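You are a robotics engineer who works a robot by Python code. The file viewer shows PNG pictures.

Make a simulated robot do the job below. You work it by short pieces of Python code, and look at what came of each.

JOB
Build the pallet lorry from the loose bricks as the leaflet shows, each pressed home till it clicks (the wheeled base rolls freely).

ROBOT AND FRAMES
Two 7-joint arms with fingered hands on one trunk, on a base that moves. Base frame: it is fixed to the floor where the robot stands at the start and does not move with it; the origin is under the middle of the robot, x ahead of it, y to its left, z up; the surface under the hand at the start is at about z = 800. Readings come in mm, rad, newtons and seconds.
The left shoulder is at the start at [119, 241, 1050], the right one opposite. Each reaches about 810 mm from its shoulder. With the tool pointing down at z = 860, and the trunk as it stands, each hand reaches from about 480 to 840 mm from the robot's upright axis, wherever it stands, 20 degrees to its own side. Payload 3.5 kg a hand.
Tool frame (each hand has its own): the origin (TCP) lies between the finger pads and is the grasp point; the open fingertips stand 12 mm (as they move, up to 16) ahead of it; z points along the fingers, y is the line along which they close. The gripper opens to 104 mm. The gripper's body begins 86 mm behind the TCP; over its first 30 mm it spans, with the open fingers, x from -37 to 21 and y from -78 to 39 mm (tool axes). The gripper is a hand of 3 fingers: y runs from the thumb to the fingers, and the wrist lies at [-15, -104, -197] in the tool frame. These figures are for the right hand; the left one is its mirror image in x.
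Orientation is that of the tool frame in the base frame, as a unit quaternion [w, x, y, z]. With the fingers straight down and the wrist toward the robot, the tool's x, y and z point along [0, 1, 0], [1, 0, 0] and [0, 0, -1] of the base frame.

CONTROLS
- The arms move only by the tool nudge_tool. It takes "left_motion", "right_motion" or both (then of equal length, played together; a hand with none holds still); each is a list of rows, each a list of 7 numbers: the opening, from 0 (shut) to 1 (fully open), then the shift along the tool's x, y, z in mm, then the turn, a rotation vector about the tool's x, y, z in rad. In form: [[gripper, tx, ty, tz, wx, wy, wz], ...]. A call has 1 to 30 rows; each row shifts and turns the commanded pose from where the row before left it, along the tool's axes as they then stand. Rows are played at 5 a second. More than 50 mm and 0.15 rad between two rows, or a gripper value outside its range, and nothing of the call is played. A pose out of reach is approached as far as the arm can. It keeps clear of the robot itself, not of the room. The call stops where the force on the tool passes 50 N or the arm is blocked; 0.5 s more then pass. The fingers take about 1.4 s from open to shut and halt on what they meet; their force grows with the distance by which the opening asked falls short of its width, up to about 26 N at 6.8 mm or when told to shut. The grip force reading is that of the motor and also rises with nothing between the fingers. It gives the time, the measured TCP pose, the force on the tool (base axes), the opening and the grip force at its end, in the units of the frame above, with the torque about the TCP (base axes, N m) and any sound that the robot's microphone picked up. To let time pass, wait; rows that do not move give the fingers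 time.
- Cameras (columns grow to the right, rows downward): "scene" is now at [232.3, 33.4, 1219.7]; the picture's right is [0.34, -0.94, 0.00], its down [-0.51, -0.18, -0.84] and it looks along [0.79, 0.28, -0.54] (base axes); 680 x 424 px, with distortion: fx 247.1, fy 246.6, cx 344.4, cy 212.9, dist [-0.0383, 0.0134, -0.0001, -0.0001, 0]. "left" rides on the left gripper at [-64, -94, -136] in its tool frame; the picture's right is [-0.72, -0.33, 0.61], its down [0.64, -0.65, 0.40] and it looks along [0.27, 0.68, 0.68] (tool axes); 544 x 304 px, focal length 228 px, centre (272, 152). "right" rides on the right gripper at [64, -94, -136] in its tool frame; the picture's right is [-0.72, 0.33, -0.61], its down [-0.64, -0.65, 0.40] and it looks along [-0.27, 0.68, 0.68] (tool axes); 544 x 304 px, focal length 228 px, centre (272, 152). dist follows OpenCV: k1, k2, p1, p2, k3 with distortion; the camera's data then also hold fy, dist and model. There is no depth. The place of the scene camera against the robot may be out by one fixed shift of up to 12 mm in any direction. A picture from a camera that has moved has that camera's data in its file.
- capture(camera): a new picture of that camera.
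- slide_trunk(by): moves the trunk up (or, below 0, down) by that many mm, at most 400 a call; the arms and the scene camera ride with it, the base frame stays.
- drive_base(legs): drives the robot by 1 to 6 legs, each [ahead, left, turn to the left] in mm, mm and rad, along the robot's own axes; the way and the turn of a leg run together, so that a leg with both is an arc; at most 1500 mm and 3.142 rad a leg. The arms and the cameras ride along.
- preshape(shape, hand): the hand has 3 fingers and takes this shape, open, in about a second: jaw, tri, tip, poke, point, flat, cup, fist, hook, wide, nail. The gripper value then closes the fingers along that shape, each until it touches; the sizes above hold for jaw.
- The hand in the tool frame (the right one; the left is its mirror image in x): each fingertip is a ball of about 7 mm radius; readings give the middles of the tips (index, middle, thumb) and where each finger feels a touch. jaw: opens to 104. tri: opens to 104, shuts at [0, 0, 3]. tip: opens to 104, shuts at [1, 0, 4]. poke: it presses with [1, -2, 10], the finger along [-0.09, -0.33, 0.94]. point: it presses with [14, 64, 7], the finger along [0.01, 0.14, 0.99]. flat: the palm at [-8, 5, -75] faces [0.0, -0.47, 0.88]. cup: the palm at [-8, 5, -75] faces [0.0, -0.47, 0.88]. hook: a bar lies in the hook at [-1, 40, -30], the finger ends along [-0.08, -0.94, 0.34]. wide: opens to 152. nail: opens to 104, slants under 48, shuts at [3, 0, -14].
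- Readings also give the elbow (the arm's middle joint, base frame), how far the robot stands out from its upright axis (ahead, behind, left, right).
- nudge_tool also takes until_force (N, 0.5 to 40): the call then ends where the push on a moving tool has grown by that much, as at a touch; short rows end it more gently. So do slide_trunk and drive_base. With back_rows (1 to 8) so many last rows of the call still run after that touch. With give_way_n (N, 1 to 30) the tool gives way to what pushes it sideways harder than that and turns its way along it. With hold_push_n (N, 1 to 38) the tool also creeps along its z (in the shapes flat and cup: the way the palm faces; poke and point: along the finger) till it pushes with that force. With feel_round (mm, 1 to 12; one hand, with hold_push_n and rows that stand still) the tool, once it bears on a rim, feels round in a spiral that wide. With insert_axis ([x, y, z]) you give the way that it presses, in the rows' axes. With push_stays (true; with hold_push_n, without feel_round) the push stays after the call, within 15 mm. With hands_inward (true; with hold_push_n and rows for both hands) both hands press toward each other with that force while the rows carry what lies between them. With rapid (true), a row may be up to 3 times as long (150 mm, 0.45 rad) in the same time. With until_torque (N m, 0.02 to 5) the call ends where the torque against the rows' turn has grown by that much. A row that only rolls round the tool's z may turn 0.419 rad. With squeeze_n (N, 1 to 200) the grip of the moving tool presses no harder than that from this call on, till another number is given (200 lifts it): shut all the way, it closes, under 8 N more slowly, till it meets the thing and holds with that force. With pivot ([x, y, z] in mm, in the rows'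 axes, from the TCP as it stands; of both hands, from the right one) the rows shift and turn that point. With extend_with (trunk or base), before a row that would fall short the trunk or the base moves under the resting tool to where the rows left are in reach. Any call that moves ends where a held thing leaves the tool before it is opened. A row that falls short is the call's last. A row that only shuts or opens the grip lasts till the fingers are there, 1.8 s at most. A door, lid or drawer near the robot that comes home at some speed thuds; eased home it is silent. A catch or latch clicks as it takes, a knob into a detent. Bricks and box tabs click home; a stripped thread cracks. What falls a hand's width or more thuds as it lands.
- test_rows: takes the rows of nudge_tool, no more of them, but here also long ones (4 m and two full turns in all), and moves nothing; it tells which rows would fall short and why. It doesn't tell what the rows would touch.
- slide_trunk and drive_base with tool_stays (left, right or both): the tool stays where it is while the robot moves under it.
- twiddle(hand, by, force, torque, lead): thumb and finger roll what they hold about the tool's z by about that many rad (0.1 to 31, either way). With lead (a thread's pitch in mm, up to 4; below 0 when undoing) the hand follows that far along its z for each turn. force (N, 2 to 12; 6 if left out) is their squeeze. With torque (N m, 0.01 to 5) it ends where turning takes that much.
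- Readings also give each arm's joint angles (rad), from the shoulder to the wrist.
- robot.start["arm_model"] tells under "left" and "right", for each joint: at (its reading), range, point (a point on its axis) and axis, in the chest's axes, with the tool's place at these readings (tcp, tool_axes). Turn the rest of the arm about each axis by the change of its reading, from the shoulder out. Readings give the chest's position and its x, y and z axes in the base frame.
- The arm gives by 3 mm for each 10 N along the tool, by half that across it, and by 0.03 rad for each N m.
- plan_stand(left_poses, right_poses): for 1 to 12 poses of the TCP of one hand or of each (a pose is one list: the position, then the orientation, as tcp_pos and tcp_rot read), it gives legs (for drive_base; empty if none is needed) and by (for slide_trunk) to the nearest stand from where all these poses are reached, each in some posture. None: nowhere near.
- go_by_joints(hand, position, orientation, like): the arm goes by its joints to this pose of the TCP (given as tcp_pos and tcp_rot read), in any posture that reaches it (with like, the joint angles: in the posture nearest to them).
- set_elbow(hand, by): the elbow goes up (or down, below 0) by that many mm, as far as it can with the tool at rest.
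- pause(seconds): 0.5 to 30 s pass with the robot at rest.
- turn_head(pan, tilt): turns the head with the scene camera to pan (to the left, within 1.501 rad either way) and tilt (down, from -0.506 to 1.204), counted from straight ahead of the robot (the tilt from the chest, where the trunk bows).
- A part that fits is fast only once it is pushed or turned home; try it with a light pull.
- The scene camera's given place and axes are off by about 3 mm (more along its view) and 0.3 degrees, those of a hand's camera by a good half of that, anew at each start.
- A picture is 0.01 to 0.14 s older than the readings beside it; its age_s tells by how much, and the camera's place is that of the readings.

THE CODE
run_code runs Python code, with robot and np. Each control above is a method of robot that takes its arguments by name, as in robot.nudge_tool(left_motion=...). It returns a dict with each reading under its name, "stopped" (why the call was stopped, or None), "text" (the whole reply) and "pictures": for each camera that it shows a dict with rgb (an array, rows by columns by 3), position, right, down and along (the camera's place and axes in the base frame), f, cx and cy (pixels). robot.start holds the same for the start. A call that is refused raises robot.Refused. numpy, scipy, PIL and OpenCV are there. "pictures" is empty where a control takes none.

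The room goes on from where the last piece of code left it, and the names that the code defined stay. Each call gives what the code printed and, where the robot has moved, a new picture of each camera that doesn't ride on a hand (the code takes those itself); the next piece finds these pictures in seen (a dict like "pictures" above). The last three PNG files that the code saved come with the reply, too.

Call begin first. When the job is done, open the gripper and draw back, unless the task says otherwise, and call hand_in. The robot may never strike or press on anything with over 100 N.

Request:
begin()

```text
The code runs in /workdir/runs/start0.
t: 0.0
left_tcp_pos: [466.7, 347.6, 1095.1]
left_tcp_rot: [0.0, 0.708, 0.707, 0.0]
left_ft_force: [0.7, 0.7, -0.6]
left_wrist_torque: [0.02, -0.05, 0.0]
left_grip_width: 103.6
left_grip_force: 0.1
left_shape: jaw
left_fingertips: [[-6.4, 57.8, 3.0], [10.8, 59.0, 4.1], [0.0, -58.6, 2.7]]
left_joint angles: [1.845, 1.127, -0.595, 1.99, 1.464, -2.011, 0.707]
left_elbow: [261.4, 507.1, 1074.7]
right_tcp_pos: [466.5, -75.2, 1131.1]
right_tcp_rot: [0.001, 0.707, 0.707, 0.0]
right_ft_force: [0.0, 0.8, -1.0]
right_wrist_torque: [-0.02, -0.03, 0.01]
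right_grip_width: 103.5
right_grip_force: 0.1
right_shape: jaw
right_fingertips: [[6.1, 57.8, 3.2], [-10.8, 59.3, 4.5], [0.8, -58.8, 2.1]]
right_joint angles: [2.311, 0.393, -1.087, 1.833, 1.501, -2.011, 1.381]
right_elbow: [373.0, -333.1, 1190.9]
trunk travel left (down, up): [-150.0, 604.0]
robot x, y, heading: [0.6, 2.2, 0.001]
stands out: [543.0, 240.0, 582.0, 400.0]
chest position: [100.4, 0.8, 1055.8]
chest axes: [[0.9606, 0.0, -0.2779], [0.0, 1.0, 0.0], [0.2779, 0.0, 0.9606]]
head pan, tilt: [0.344, 0.574]
at 0 s; pictures: scene
```

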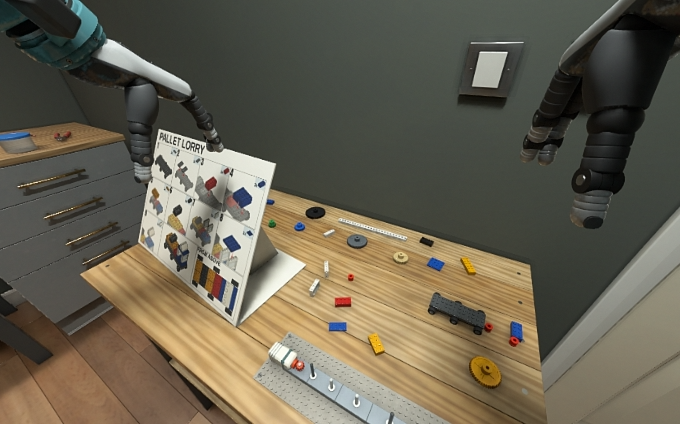

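```python
from PIL import Image
import cv2, json
print({k:(v if k not in('pictures',) else None) for k,v in robot.start.items()})
def save(p,name,s=1):
    im=Image.fromarray(p['rgb'].astype(np.uint8))
    if s!=1: im=im.resize((int(im.width*s),int(im.height*s)),Image.LANCZOS)
    im.save(name)
for c in ['scene','left','right']:
    r=robot.capture(camera=c)
    p=r['pictures'][c]
    print(c,{k:v for k,v in p.items() if k!='rgb'})
    save(p,c+'.png',2.5 if c=='scene' else 2)
```

```text
{'stopped': None, 'text': 't: 0.0\nleft_tcp_pos: [466.7, 347.6, 1095.1]\nleft_tcp_rot: [0.0, 0.708, 0.707, 0.0]\nleft_ft_force: [0.7, 0.7, -0.6]\nleft_wrist_torque: [0.02, -0.05, 0.0]\nleft_grip_width: 103.6\nleft_grip_force: 0.1\nleft_shape: jaw\nleft_fingertips: [[-6.4, 57.8, 3.0], [10.8, 59.0, 4.1], [0.0, -58.6, 2.7]]\nleft_joint angles: [1.845, 1.127, -0.595, 1.99, 1.464, -2.011, 0.707]\nleft_elbow: [261.4, 507.1, 1074.7]\nright_tcp_pos: [466.5, -75.2, 1131.1]\nright_tcp_rot: [0.001, 0.707, 0.707, 0.0]\nright_ft_force: [0.0, 0.8, -1.0]\nright_wrist_torque: [-0.02, -0.03, 0.01]\nright_grip_width: 103.5\nright_grip_force: 0.1\nright_shape: jaw\nright_fingertips: [[6.1, 57.8, 3.2], [-10.8, 59.3, 4.5], [0.8, -58.8, 2.1]]\nright_joint angles: [2.311, 0.393, -1.087, 1.833, 1.501, -2.011, 1.381]\nright_elbow: [373.0, -333.1, 1190.9]\ntrunk travel left (down, up): [-150.0, 604.0]\nrobot x, y, heading: [0.6, 2.2, 0.001]\nstands out: [543.0, 240.0, 582.0, 400.0]\nchest position: [100.4, 0.8, 1055.8]\nchest axes: [[0.9606, 0.0, -0.2779], [0.0, 1.0, 0.0], [0.2779, 0.0, 0.9606]]\nhead pan, tilt: [0.344, 0.574]', 't': 0.0, 'left_tcp_pos': [466.7, 347.6, 1095.1], 'left_tcp_rot': [0.0, 0.708, 0.707, 0.0], 'left_ft_force': [0.7, 0.7, -0.6], 'left_wrist_torque': [0.02, -0.05, 0.0], 'left_grip_width':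 103.6, 'left_grip_force': 0.1, 'left_shape': 'jaw', 'left_fingertips': [[-6.4, 57.8, 3.0], [10.8, 59.0, 4.1], [0.0, -58.6, 2.7]], 'left_joint angles': [1.845, 1.127, -0.595, 1.99, 1.464, -2.011, 0.707], 'left_elbow': [261.4, 507.1, 1074.7], 'right_tcp_pos': [466.5, -75.2, 1131.1], 'right_tcp_rot': [0.001, 0.707, 0.707, 0.0], 'right_ft_force': [0.0, 0.8, -1.0], 'right_wrist_torque': [-0.02, -0.03, 0.01], 'right_grip_width': 103.5, 'right_grip_force': 0.1, 'right_shape': 'jaw', 'right_fingertips': [[6.1, 57.8, 3.2], [-10.8, 59.3, 4.5], [0.8, -58.8, 2.1]], 'right_joint angles': [2.311, 0.393, -1.087, 1.833, 1.501, -2.011, 1.381], 'right_elbow': [373.0, -333.1, 1190.9], 'trunk travel left (down, up)': [-150.0, 604.0], 'robot x, y, heading': [0.6, 2.2, 0.001], 'stands out': [543.0, 240.0, 582.0, 400.0], 'chest position': [100.4, 0.8, 1055.8], 'chest axes': [[0.9606, 0.0, -0.2779], [0.0, 1.0, 0.0], [0.2779, 0.0, 0.9606]], 'head pan, tilt': [0.344, 0.574], 'pictures': None, 'arm_model': {'left': {'at': [1.84464, 1.12678, -0.59586, 1.99055, 1.46433, -2.0101, 0.70738], 'range': [[-1.15192, 2.96706], [-0.40143, 2.56563], [-2.56563, 2.56563], [0.03491, 2.51327], [-2.86234, 2.86234], [-2.00713, 2.00713], [-3.00197, 3.00197]], 'point': [[20.0, 173.5, 0.0], [20.0, 240.5, 0.0], [57.4, 322.2, 10.5], [152.3, 505.9, 61.9], [172.7, 474.4, 147.6], [186.5, 363.1, 300.1], [230.5, 363.1, 267.1]], 'axis': [[0.0, -1.0, 0.0], [-0.2704, 0.0, 0.9628], [-0.4136, -0.903, -0.1162], [0.8713, -0.3556, -0.3382], [-0.0726, 0.5881, -0.8055], [-0.3899, -0.7601, -0.5198], [-0.8, 0.0, 0.6]], 'slides': [False, False, False, False, False, False, False], 'tcp': [341.6, 348.0, 139.6], 'tool_axes': [[-0.0001, 1.0, -0.0001], [0.9606, 0.0001, 0.2778], [0.2778, 0.0, -0.9606]]}, 'right': {'at': [2.31151, 0.39287, -1.08682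, 1.83242, 1.50029, -2.0101, 1.38073], 'range': [[-1.15192, 2.96706], [-0.40143, 2.56563], [-2.56563, 2.56563], [0.03491, 2.51327], [-2.86234, 2.86234], [-2.00713, 2.00713], [-3.00197, 3.00197]], 'point': [[20.0, -173.5, 0.0], [20.0, -240.5, 0.0], [81.7, -275.2, 56.4], [223.8, -332.5, 204.4], [221.0, -257.9, 260.9], [176.0, -89.6, 335.0], [220.0, -89.6, 302.0]], 'axis': [[0.0, -1.0, 0.0], [0.6748, 0.0, -0.738], [0.6818, -0.3829, 0.6233], [-0.7288, -0.4298, 0.533], [-0.238, 0.8889, 0.3914], [0.5892, -0.1882, 0.7858], [0.8001, -0.0001, -0.5999]], 'slides': [False, False, False, False, False, False, False], 'tcp': [331.1, -74.5, 174.5], 'tool_axes': [[-0.0004, 1.0, -0.0007], [0.9606, 0.0006, 0.2779], [0.2779, -0.0005, -0.9606]]}}}
scene {'position': array([ 232.3,   33.4, 1219.7]), 'right': array([ 0.3365, -0.9417,  0.    ]), 'down': array([-0.5109, -0.1826, -0.84  ]), 'along': array([ 0.791 ,  0.2827, -0.5426]), 'f': 247.1, 'cx': 344.4, 'cy': 212.9, 'fy': 246.6, 'dist': array([-0.0383,  0.0134, -0.0001, -0.0001,  0.    ]), 'model': 'radial', 'age_s': 0.084}
left {'position': array([ 373.7,  283.9, 1231.6]), 'right': array([-0.3258, -0.7191, -0.6137]), 'down': array([-0.6527,  0.6408, -0.4043]), 'along': array([ 0.684 ,  0.2689, -0.6781]), 'f': 228.1, 'cx': 272.0, 'cy': 152.0, 'age_s': 0.073}
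right {'position': array([ 370.7,  -10.8, 1268.9]), 'right': array([ 0.3271, -0.7186,  0.6137]), 'down': array([-0.6526, -0.6414, -0.4034]), 'along': array([ 0.6835, -0.2686, -0.6787]), 'f': 228.1, 'cx': 272.0, 'cy': 152.0, 'age_s': 0.101}
at 0 s; pictures: scene.png, left.png, right.png
```

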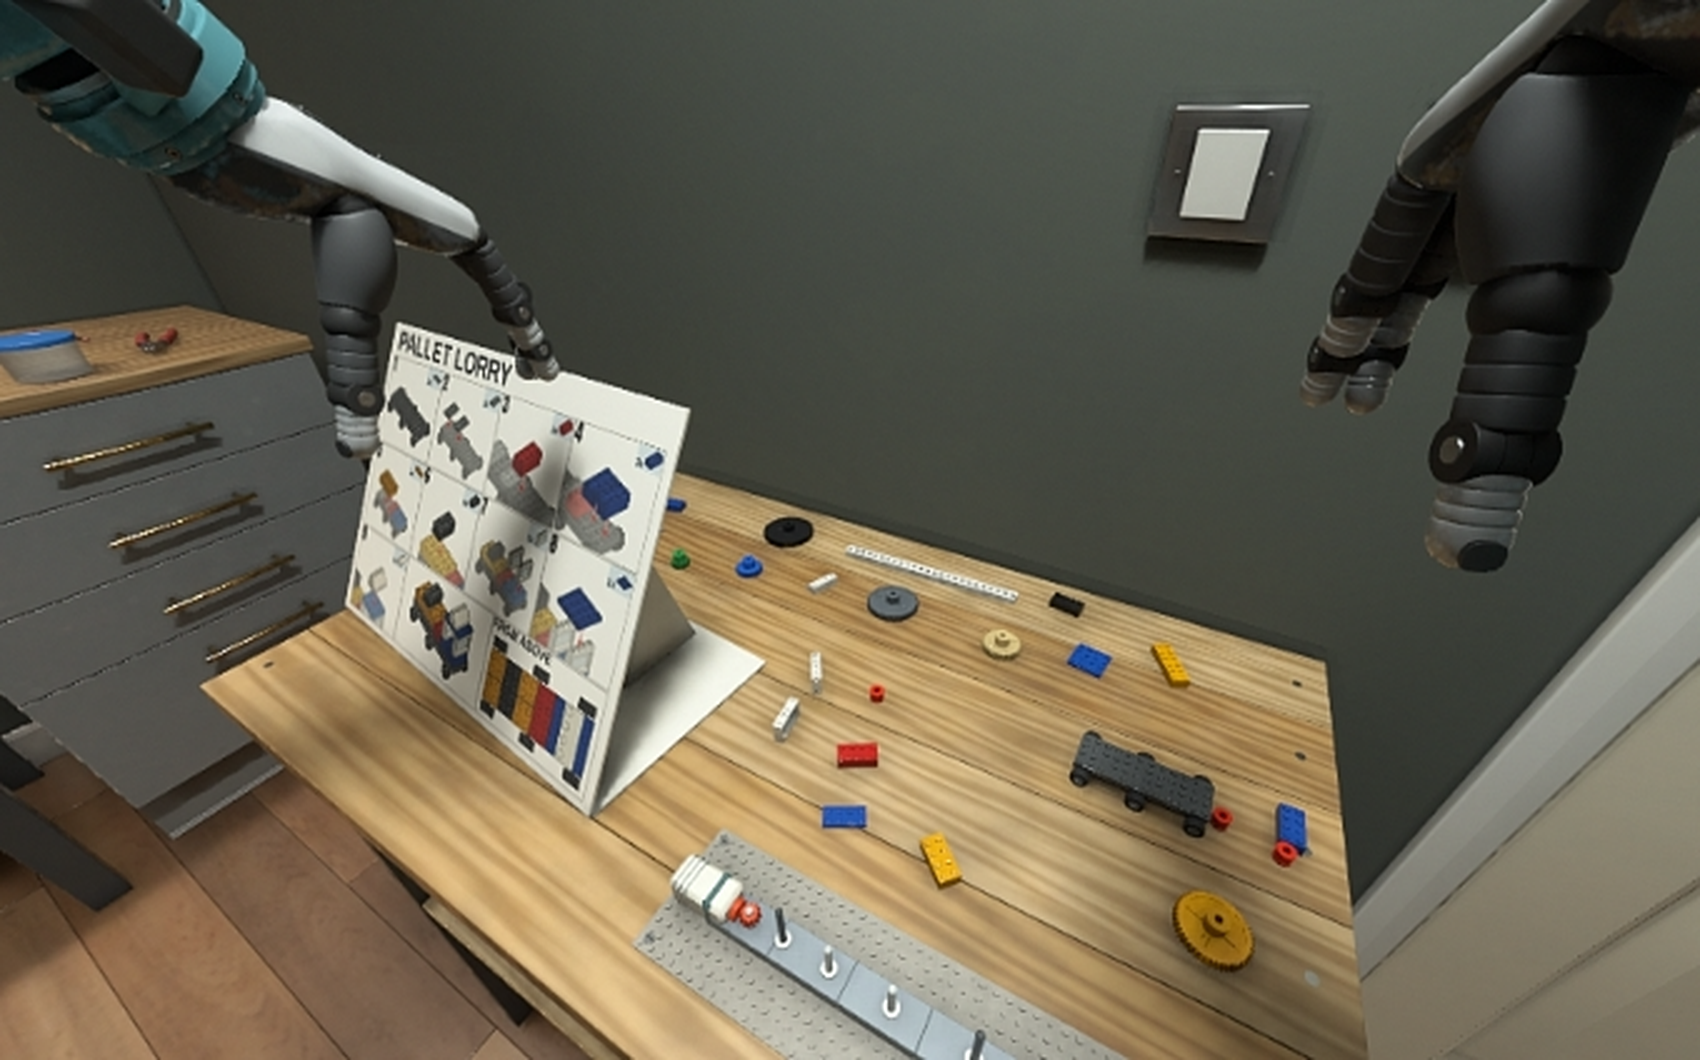

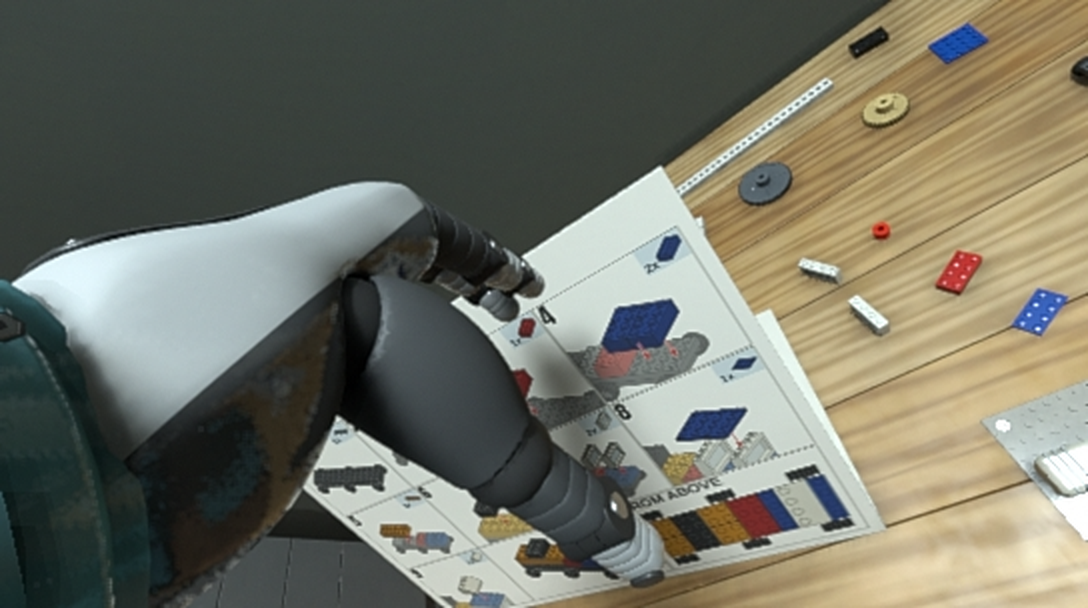

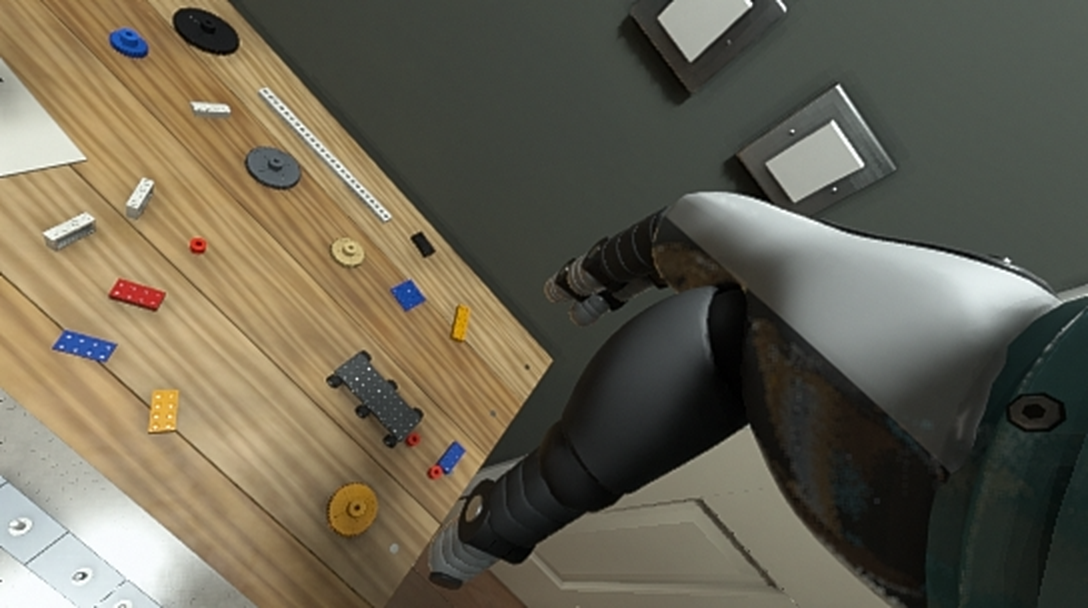

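```python
from scipy.spatial.transform import Rotation as Rot
import time
np.set_printoptions(precision=2,suppress=True,linewidth=150)
def q2R(q): return Rot.from_quat([q[1],q[2],q[3],q[0]]).as_matrix()
def R2q(R):
    q=Rot.from_matrix(R).as_quat(); return [float(q[3]),float(q[0]),float(q[1]),float(q[2])]
def Kof(p): return np.array([[p['f'],0,p['cx']],[0,p.get('fy',p['f']),p['cy']],[0,0,1.]])
def Rc(p): return np.array([p['right'],p['down'],p['along']],float).T
def ray(p,u,v):
    d=p.get('dist',None)
    xy=cv2.undistortPoints(np.array([[[u,v]]],float),Kof(p),None if d is None else np.array(d,float))[0,0]
    r=Rc(p)@np.array([xy[0],xy[1],1.]); return r/np.linalg.norm(r)
def onz(p,u,v,z=800):
    r=ray(p,u,v); o=np.array(p['position'],float); return o+r*(z-o[2])/r[2]
def proj(p,P):
    P=np.atleast_2d(np.array(P,float)); X=(P-np.array(p['position']))@Rc(p)
    x=X[:,0]/X[:,2]; y=X[:,1]/X[:,2]
    d=p.get('dist',None)
    if d is not None:
        r2=x*x+y*y; k=1+d[0]*r2+d[1]*r2*r2
        x,y=x*k+2*d[2]*x*y+d[3]*(r2+2*x*x), y*k+d[2]*(r2+2*y*y)+2*d[3]*x*y
    K=Kof(p); return np.stack([K[0,0]*x+K[0,2],K[1,1]*y+K[1,2]],1)
def tri(obs):
    A=np.zeros((3,3));b=np.zeros(3)
    for p,u,v in obs:
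        r=ray(p,u,v);M=np.eye(3)-np.outer(r,r);A+=M;b+=M@np.array(p['position'])
    return np.linalg.solve(A,b)
def cap(c): return robot.capture(camera=c)['pictures'][c]
S0=cap('scene');L0=cap('left');R0=cap('right')
pts={'leafBR':(590,815),'leafBL':(345,605),'standback':(765,663),'white1':(787,718),'white2':(816,672),'white3':(822,582),'red':(857,755),'blue1':(843,816),'yel1':(940,860),'base':(1143,785),'blue2':(1292,828),'blue3':(1089,660),'yel2':(1170,665),'black':(1066,604),'blue4':(676,505),'tabFL':(202,686),'tabBR':(1327,661),'tabR':(1366,1058),'ygear':(1213,930)}
for k,(u,v) in pts.items(): print(k,onz(S0,u/2.5,v/2.5))
print(tri([(S0,690/2.5,408/2.5),(L0,662/2,166/2)]))
print(tri([(S0,590/2.5,815/2.5),(L0,886/2,528/2)]))
print(tri([(S0,857/2.5,755/2.5),(L0,958/2,272/2),(R0,137/2,294/2)]))
print(tri([(S0,1089/2.5,660/2.5),(L0,958/2,43/2),(R0,407/2,295/2)]))
```

```text
leafBR [413.91 310.69 800.  ]
leafBL [520.62 726.91 800.  ]
standback [598.88 260.7  800.  ]
white1 [546.26 212.88 800.  ]
white2 [604.47 210.77 800.  ]
white3 [733.19 258.53 800.  ]
red [531.03 143.58 800.  ]
blue1 [477.27 134.98 800.  ]
yel1 [468.75  59.93 800.  ]
base [578.03 -74.27 800.  ]
blue2 [ 575.49 -176.92  800.  ]
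blue3 [705.56 -28.16 800.  ]
yel2 [ 724.03 -101.47  800.  ]
black [784.7   -1.07 800.  ]
blue4 [824.07 509.9  800.  ]
tabFL [393.53 735.53 800.  ]
tabBR [ 779.68 -246.1   800.  ]
tabR [ 437.58 -186.17  800.  ]
ygear [ 481.05 -114.48  800.  ]
[ 546.36  260.27 1075.02]
[408.76 298.77 816.56]
[522.72 136.58 813.44]
[691.51 -29.39 811.97]
at 0 s; pictures: none, as the robot has not moved
```

```python
last={}
def upd(r):
    global last
    last=r; return r
def state(): return upd(robot.capture(camera='scene'))
last=robot.start
def pose(h,r=None):
    r=r or last
    return np.array(r[h+'_tcp_pos'],float), q2R(r[h+'_tcp_rot'])
GR={'left':1.0,'right':1.0}
def mkrows(p0,R0,p1,R1,g0,g1,step=30,astep=0.12,n=None):
    rv=Rot.from_matrix(R0.T@R1).as_rotvec()
    if n is None: n=int(max(1,np.ceil(np.linalg.norm(p1-p0)/step),np.ceil(np.linalg.norm(rv)/astep)))
    rows=[];R=R0.copy();dR=Rot.from_rotvec(rv/n).as_matrix()
    for i in range(n):
        d=R.T@((p1-p0)/n)
        rows.append([float(g1)]+[float(x) for x in d]+[float(x) for x in rv/n]); R=R@dR
    return rows
def brief(r,h):
    print(h,'t',r['t'],'pos',r[h+'_tcp_pos'],'q',r[h+'_tcp_rot'],'F',r[h+'_ft_force'],'w',r[h+'_grip_width'],'gf',r[h+'_grip_force'],'stop',r['stopped'])
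    for l in r['text'].split('\n'):
        k=l.split(':')[0]
        if not (k.startswith('left_') or k.startswith('right_') or k in('t','trunk travel left (down, up)','robot x, y, heading','stands out','chest position','chest axes','head pan, tilt')): print('   >',l)
def move(h,p=None,R=None,g=None,step=30,astep=0.12,quiet=False,**kw):
    p0,R0=pose(h)
    p=p0 if p is None else np.array(p,float); R=R0 if R is None else R
    if g is not None: GR[h]=g
    rows=mkrows(p0,R0,p,R,GR[h],GR[h],step,astep)
    while rows:
        r=upd(robot.nudge_tool(**{h+'_motion':rows[:30]},**kw)); rows=rows[30:]
        if r['stopped']: break
    if not quiet or r['stopped']: brief(r,h)
    return r
def test(h,p,R):
    p0,R0=pose(h)
    rows=mkrows(p0,R0,np.array(p,float),R,1,GR[h],50,0.15)
    r=robot.test_rows(**{h+'_motion':rows[:30]})
    return r
def unit(v): v=np.array(v,float); return v/np.linalg.norm(v)
LO=np.array([409,299,815.]);Le=unit([0.25,0.968,0]);Lu=np.array([546,260,1075.])-LO;Lu=unit(Lu-Le*(Lu@Le));Ln=np.cross(Lu,Le)
print(Lu,Ln)
print(onz(S0,345/2.5,605/2.5,815))
CAM={'left':np.array([-64,-94,-136.]),'right':np.array([64,-94,-136.])}
def frame(z,y):
    z=unit(z);y=np.array(y,float);y=unit(y-z*(y@z));return np.array([np.cross(y,z),y,z]).T
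def viewpose(h,target,dist,look,up,dtool):
    A=frame(dtool,[0,1,0]);B=frame(look,up);R=B@A.T
    c=np.array(target)-unit(look)*dist
    return c-R@CAM[h],R
p,R=viewpose('left',LO+Le*212+Lu*150,300,-Ln,Lu,[-0.23,0.33,0.91])
print(p,R, p+R@np.array([15,-104,-197]))
r=test('left',p,R);print(r['text'])
r=upd(robot.turn_head(pan=0.0,tilt=0.9));save(cap('scene'),'scene.png',2.5)
```

```text
[ 0.47 -0.12  0.88] [-0.85  0.22  0.48]
[510.31 702.13 815.  ]
[ 443.73  607.49 1067.03] [[ 0.08  0.72  0.69]
 [ 0.98 -0.19  0.08]
 [ 0.18  0.67 -0.72]] [ 234.45  626.7  1142.4 ]
every row is in reach
left fingertips at the last pose, as now bent (base frame): [[487.0, 592.0, 1103.0], [490.0, 608.0, 1106.0], [402.0, 619.0, 1026.0]]
at 1 s; pictures: scene, scene.png
```

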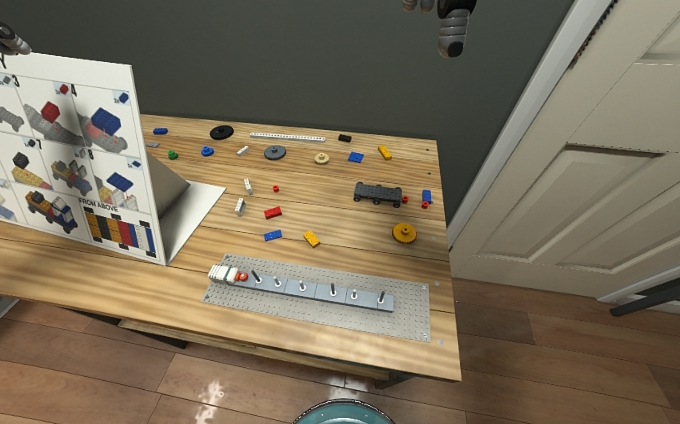

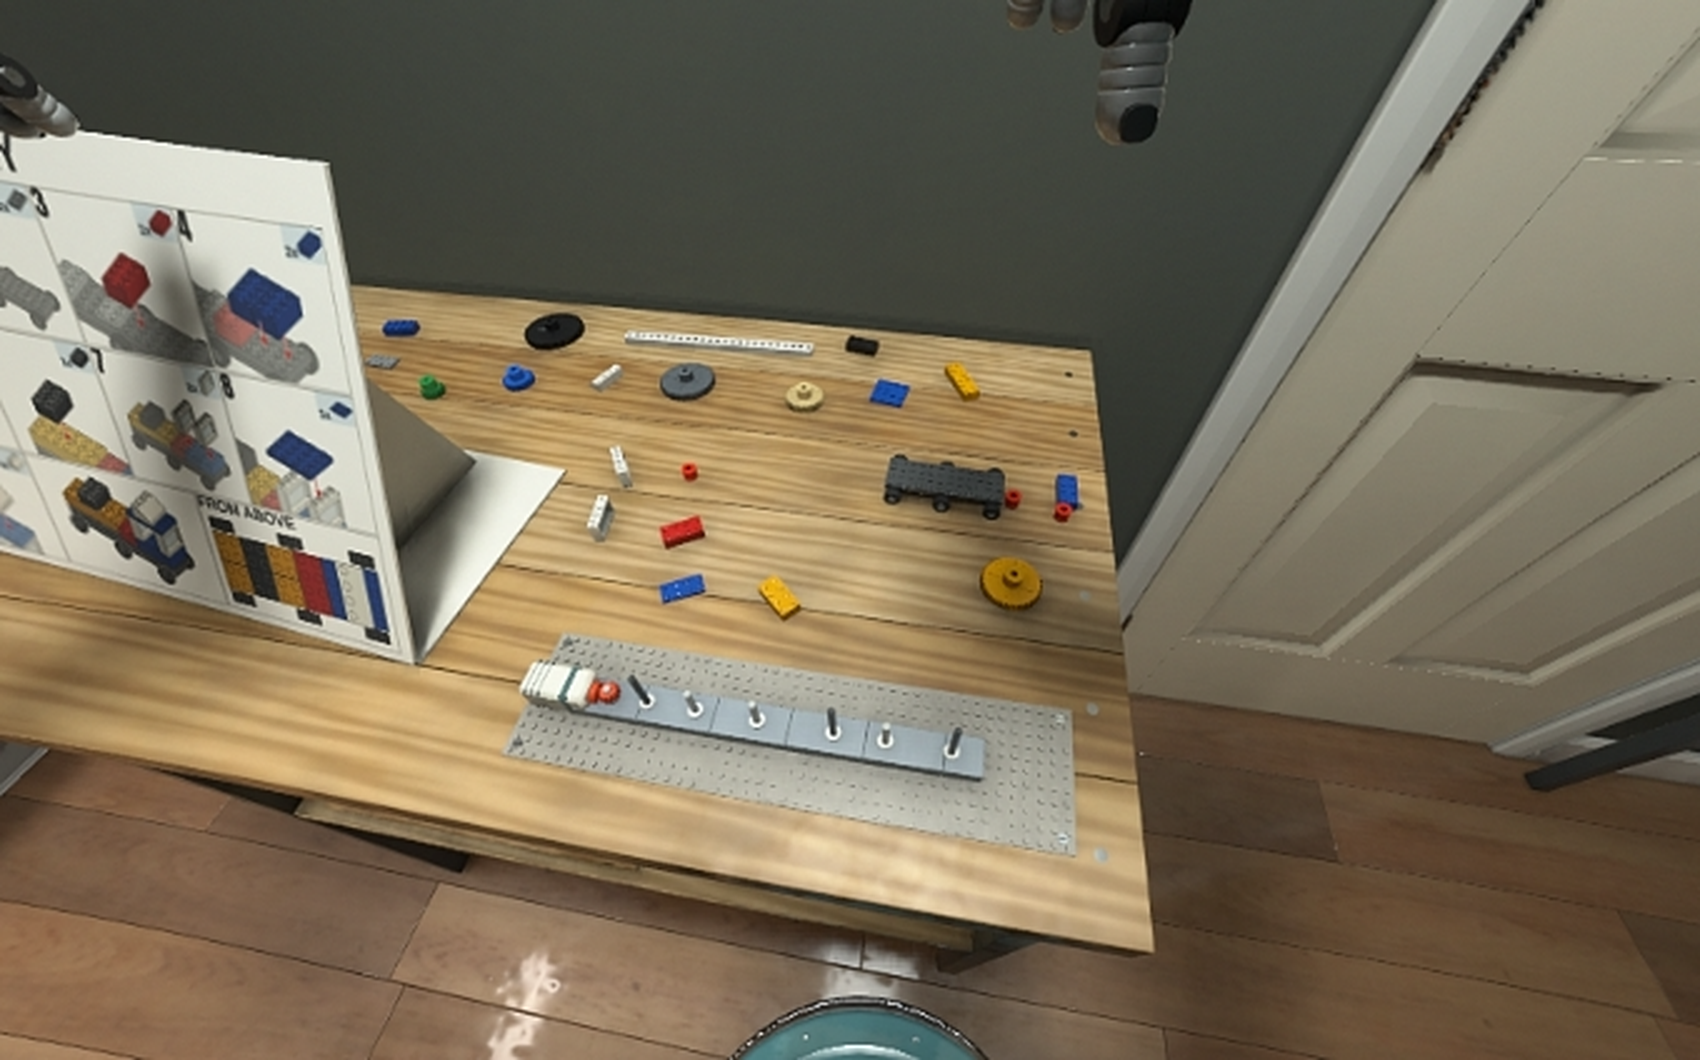

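```python
print('drawer foot',onz(S0,170/2.5,838/2.5,0))
move('left',p,R)
def rectify(pic,O,ex,ey,x0,x1,y0,y1,s=4):
    xs=np.arange(x0,x1,1/s);ys=np.arange(y0,y1,1/s)
    X,Y=np.meshgrid(xs,ys)
    P=O+X.reshape(-1,1)*ex+Y.reshape(-1,1)*ey
    uv=proj(pic,P).astype(np.float32)
    behind=((P-np.array(pic['position']))@np.array(pic['along']))<=0
    uv[behind]=-100
    return cv2.remap(pic['rgb'].astype(np.uint8),uv[:,0].reshape(X.shape),uv[:,1].reshape(X.shape),cv2.INTER_LANCZOS4)
def leaf(pic,x0=-440,x1=20,y0=-320,y1=20,s=3): return rectify(pic,LO,-Le,-Lu,x0,x1,y0,y1,s)
L1=cap('left');save(L1,'left.png',2.5)
Image.fromarray(leaf(L1)).save('leaf.png')
```

```text
drawer foot [ 412.91 1631.38    0.  ]
left t 3.5 pos [444.0, 607.6, 1068.8] q [0.212, 0.705, 0.602, 0.309] F [0.4, 0.3, -0.5] w 103.6 gf 0.1 stop None
   > left joints allow a turn about the tool's z of: [1.745, -0.349]
at 3 s; pictures: scene, left.png, leaf.png
```

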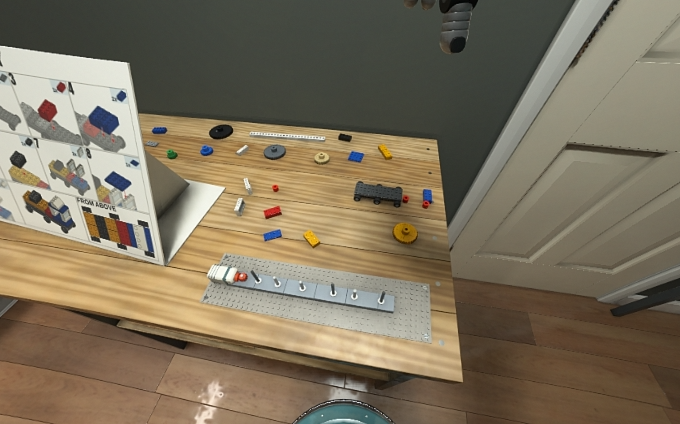

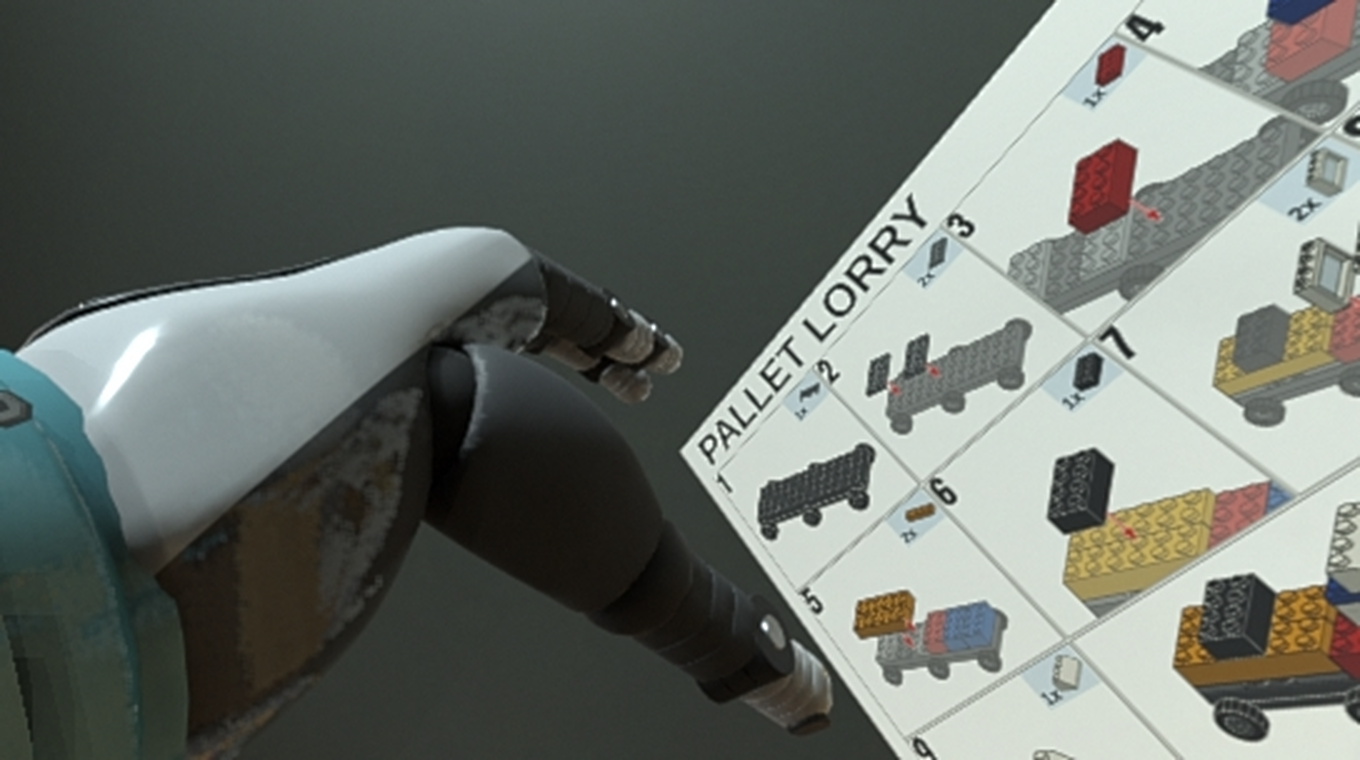

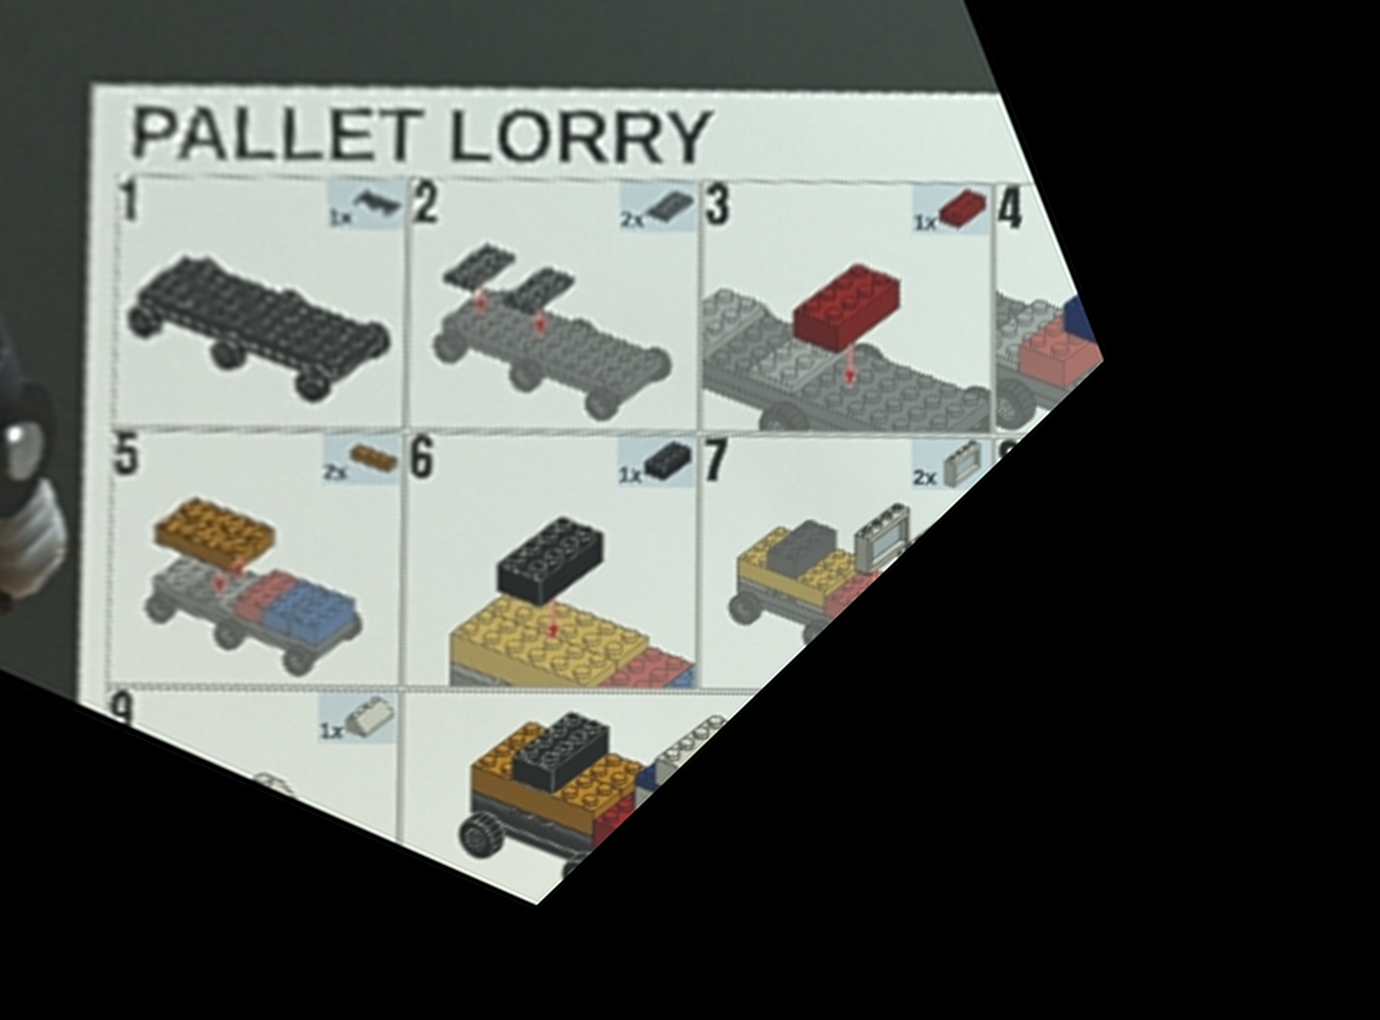

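```python
PAN={}
es=[353,255,157,59];us=[218,133,48]
order=[(0,0),(0,1),(0,2),(0,3),(1,3),(1,2),(1,1),(1,0),(2,0),(2,1),(2,2),(2,3)]
for i,j in order:
    p,R=viewpose('left',LO+Le*es[j]+Lu*us[i],212,-Ln,Lu,[-0.23,0.33,0.91])
    t=test('left',p,R)
    if 'every row' not in t['text']:
        print(i,j,t['text']); continue
    r=move('left',p,R,quiet=True)
    if r['stopped']: break
    PAN[i,j]=cap('left')
    print(i,j,r['left_tcp_pos'],r['left_elbow'])
def panel(i,j,s=7): return leaf(PAN[i,j],-es[j]-53,-es[j]+53,-us[i]-46,-us[i]+46,s)
for i in range(3):
    ims=[panel(i,j) if (i,j) in PAN else np.zeros_like(panel(0,0)) for j in range(4)]
    ims=[cv2.resize(a,(742,644)) for a in ims]
    Image.fromarray(np.vstack([np.hstack(ims[:2]),np.hstack(ims[2:])])).save(f'row{i}.png')
```

```text
0 0 [585.0, 716.6, 1083.6] [203.1, 530.2, 1079.0]
0 1 [560.2, 622.4, 1084.3] [110.9, 543.8, 1055.8]
0 2 [535.4, 528.3, 1082.4] [67.5, 538.0, 1053.2]
0 3 [510.6, 431.5, 1084.3] [60.1, 535.8, 1053.8]
1 3 [474.3, 439.5, 1008.8] [-8.3, 514.5, 1043.2]
1 2 [498.1, 540.3, 1008.8] [12.6, 524.6, 1051.9]
1 1 [520.7, 630.5, 1013.8] [60.8, 538.2, 1030.1]
1 0 [545.7, 727.3, 1008.9] [148.0, 543.2, 1049.1]
2 0 [504.3, 736.1, 935.4] [110.6, 542.9, 1022.9]
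2 1 [479.7, 642.1, 936.2] [26.9, 522.7, 996.4]
2 2 [456.8, 548.5, 934.3] [-26.4, 505.3, 1019.4]
2 3 [435.3, 450.2, 936.9] [-39.7, 495.3, 1098.4]
at 19 s; pictures: scene, row0.png, row1.png, row2.png
```

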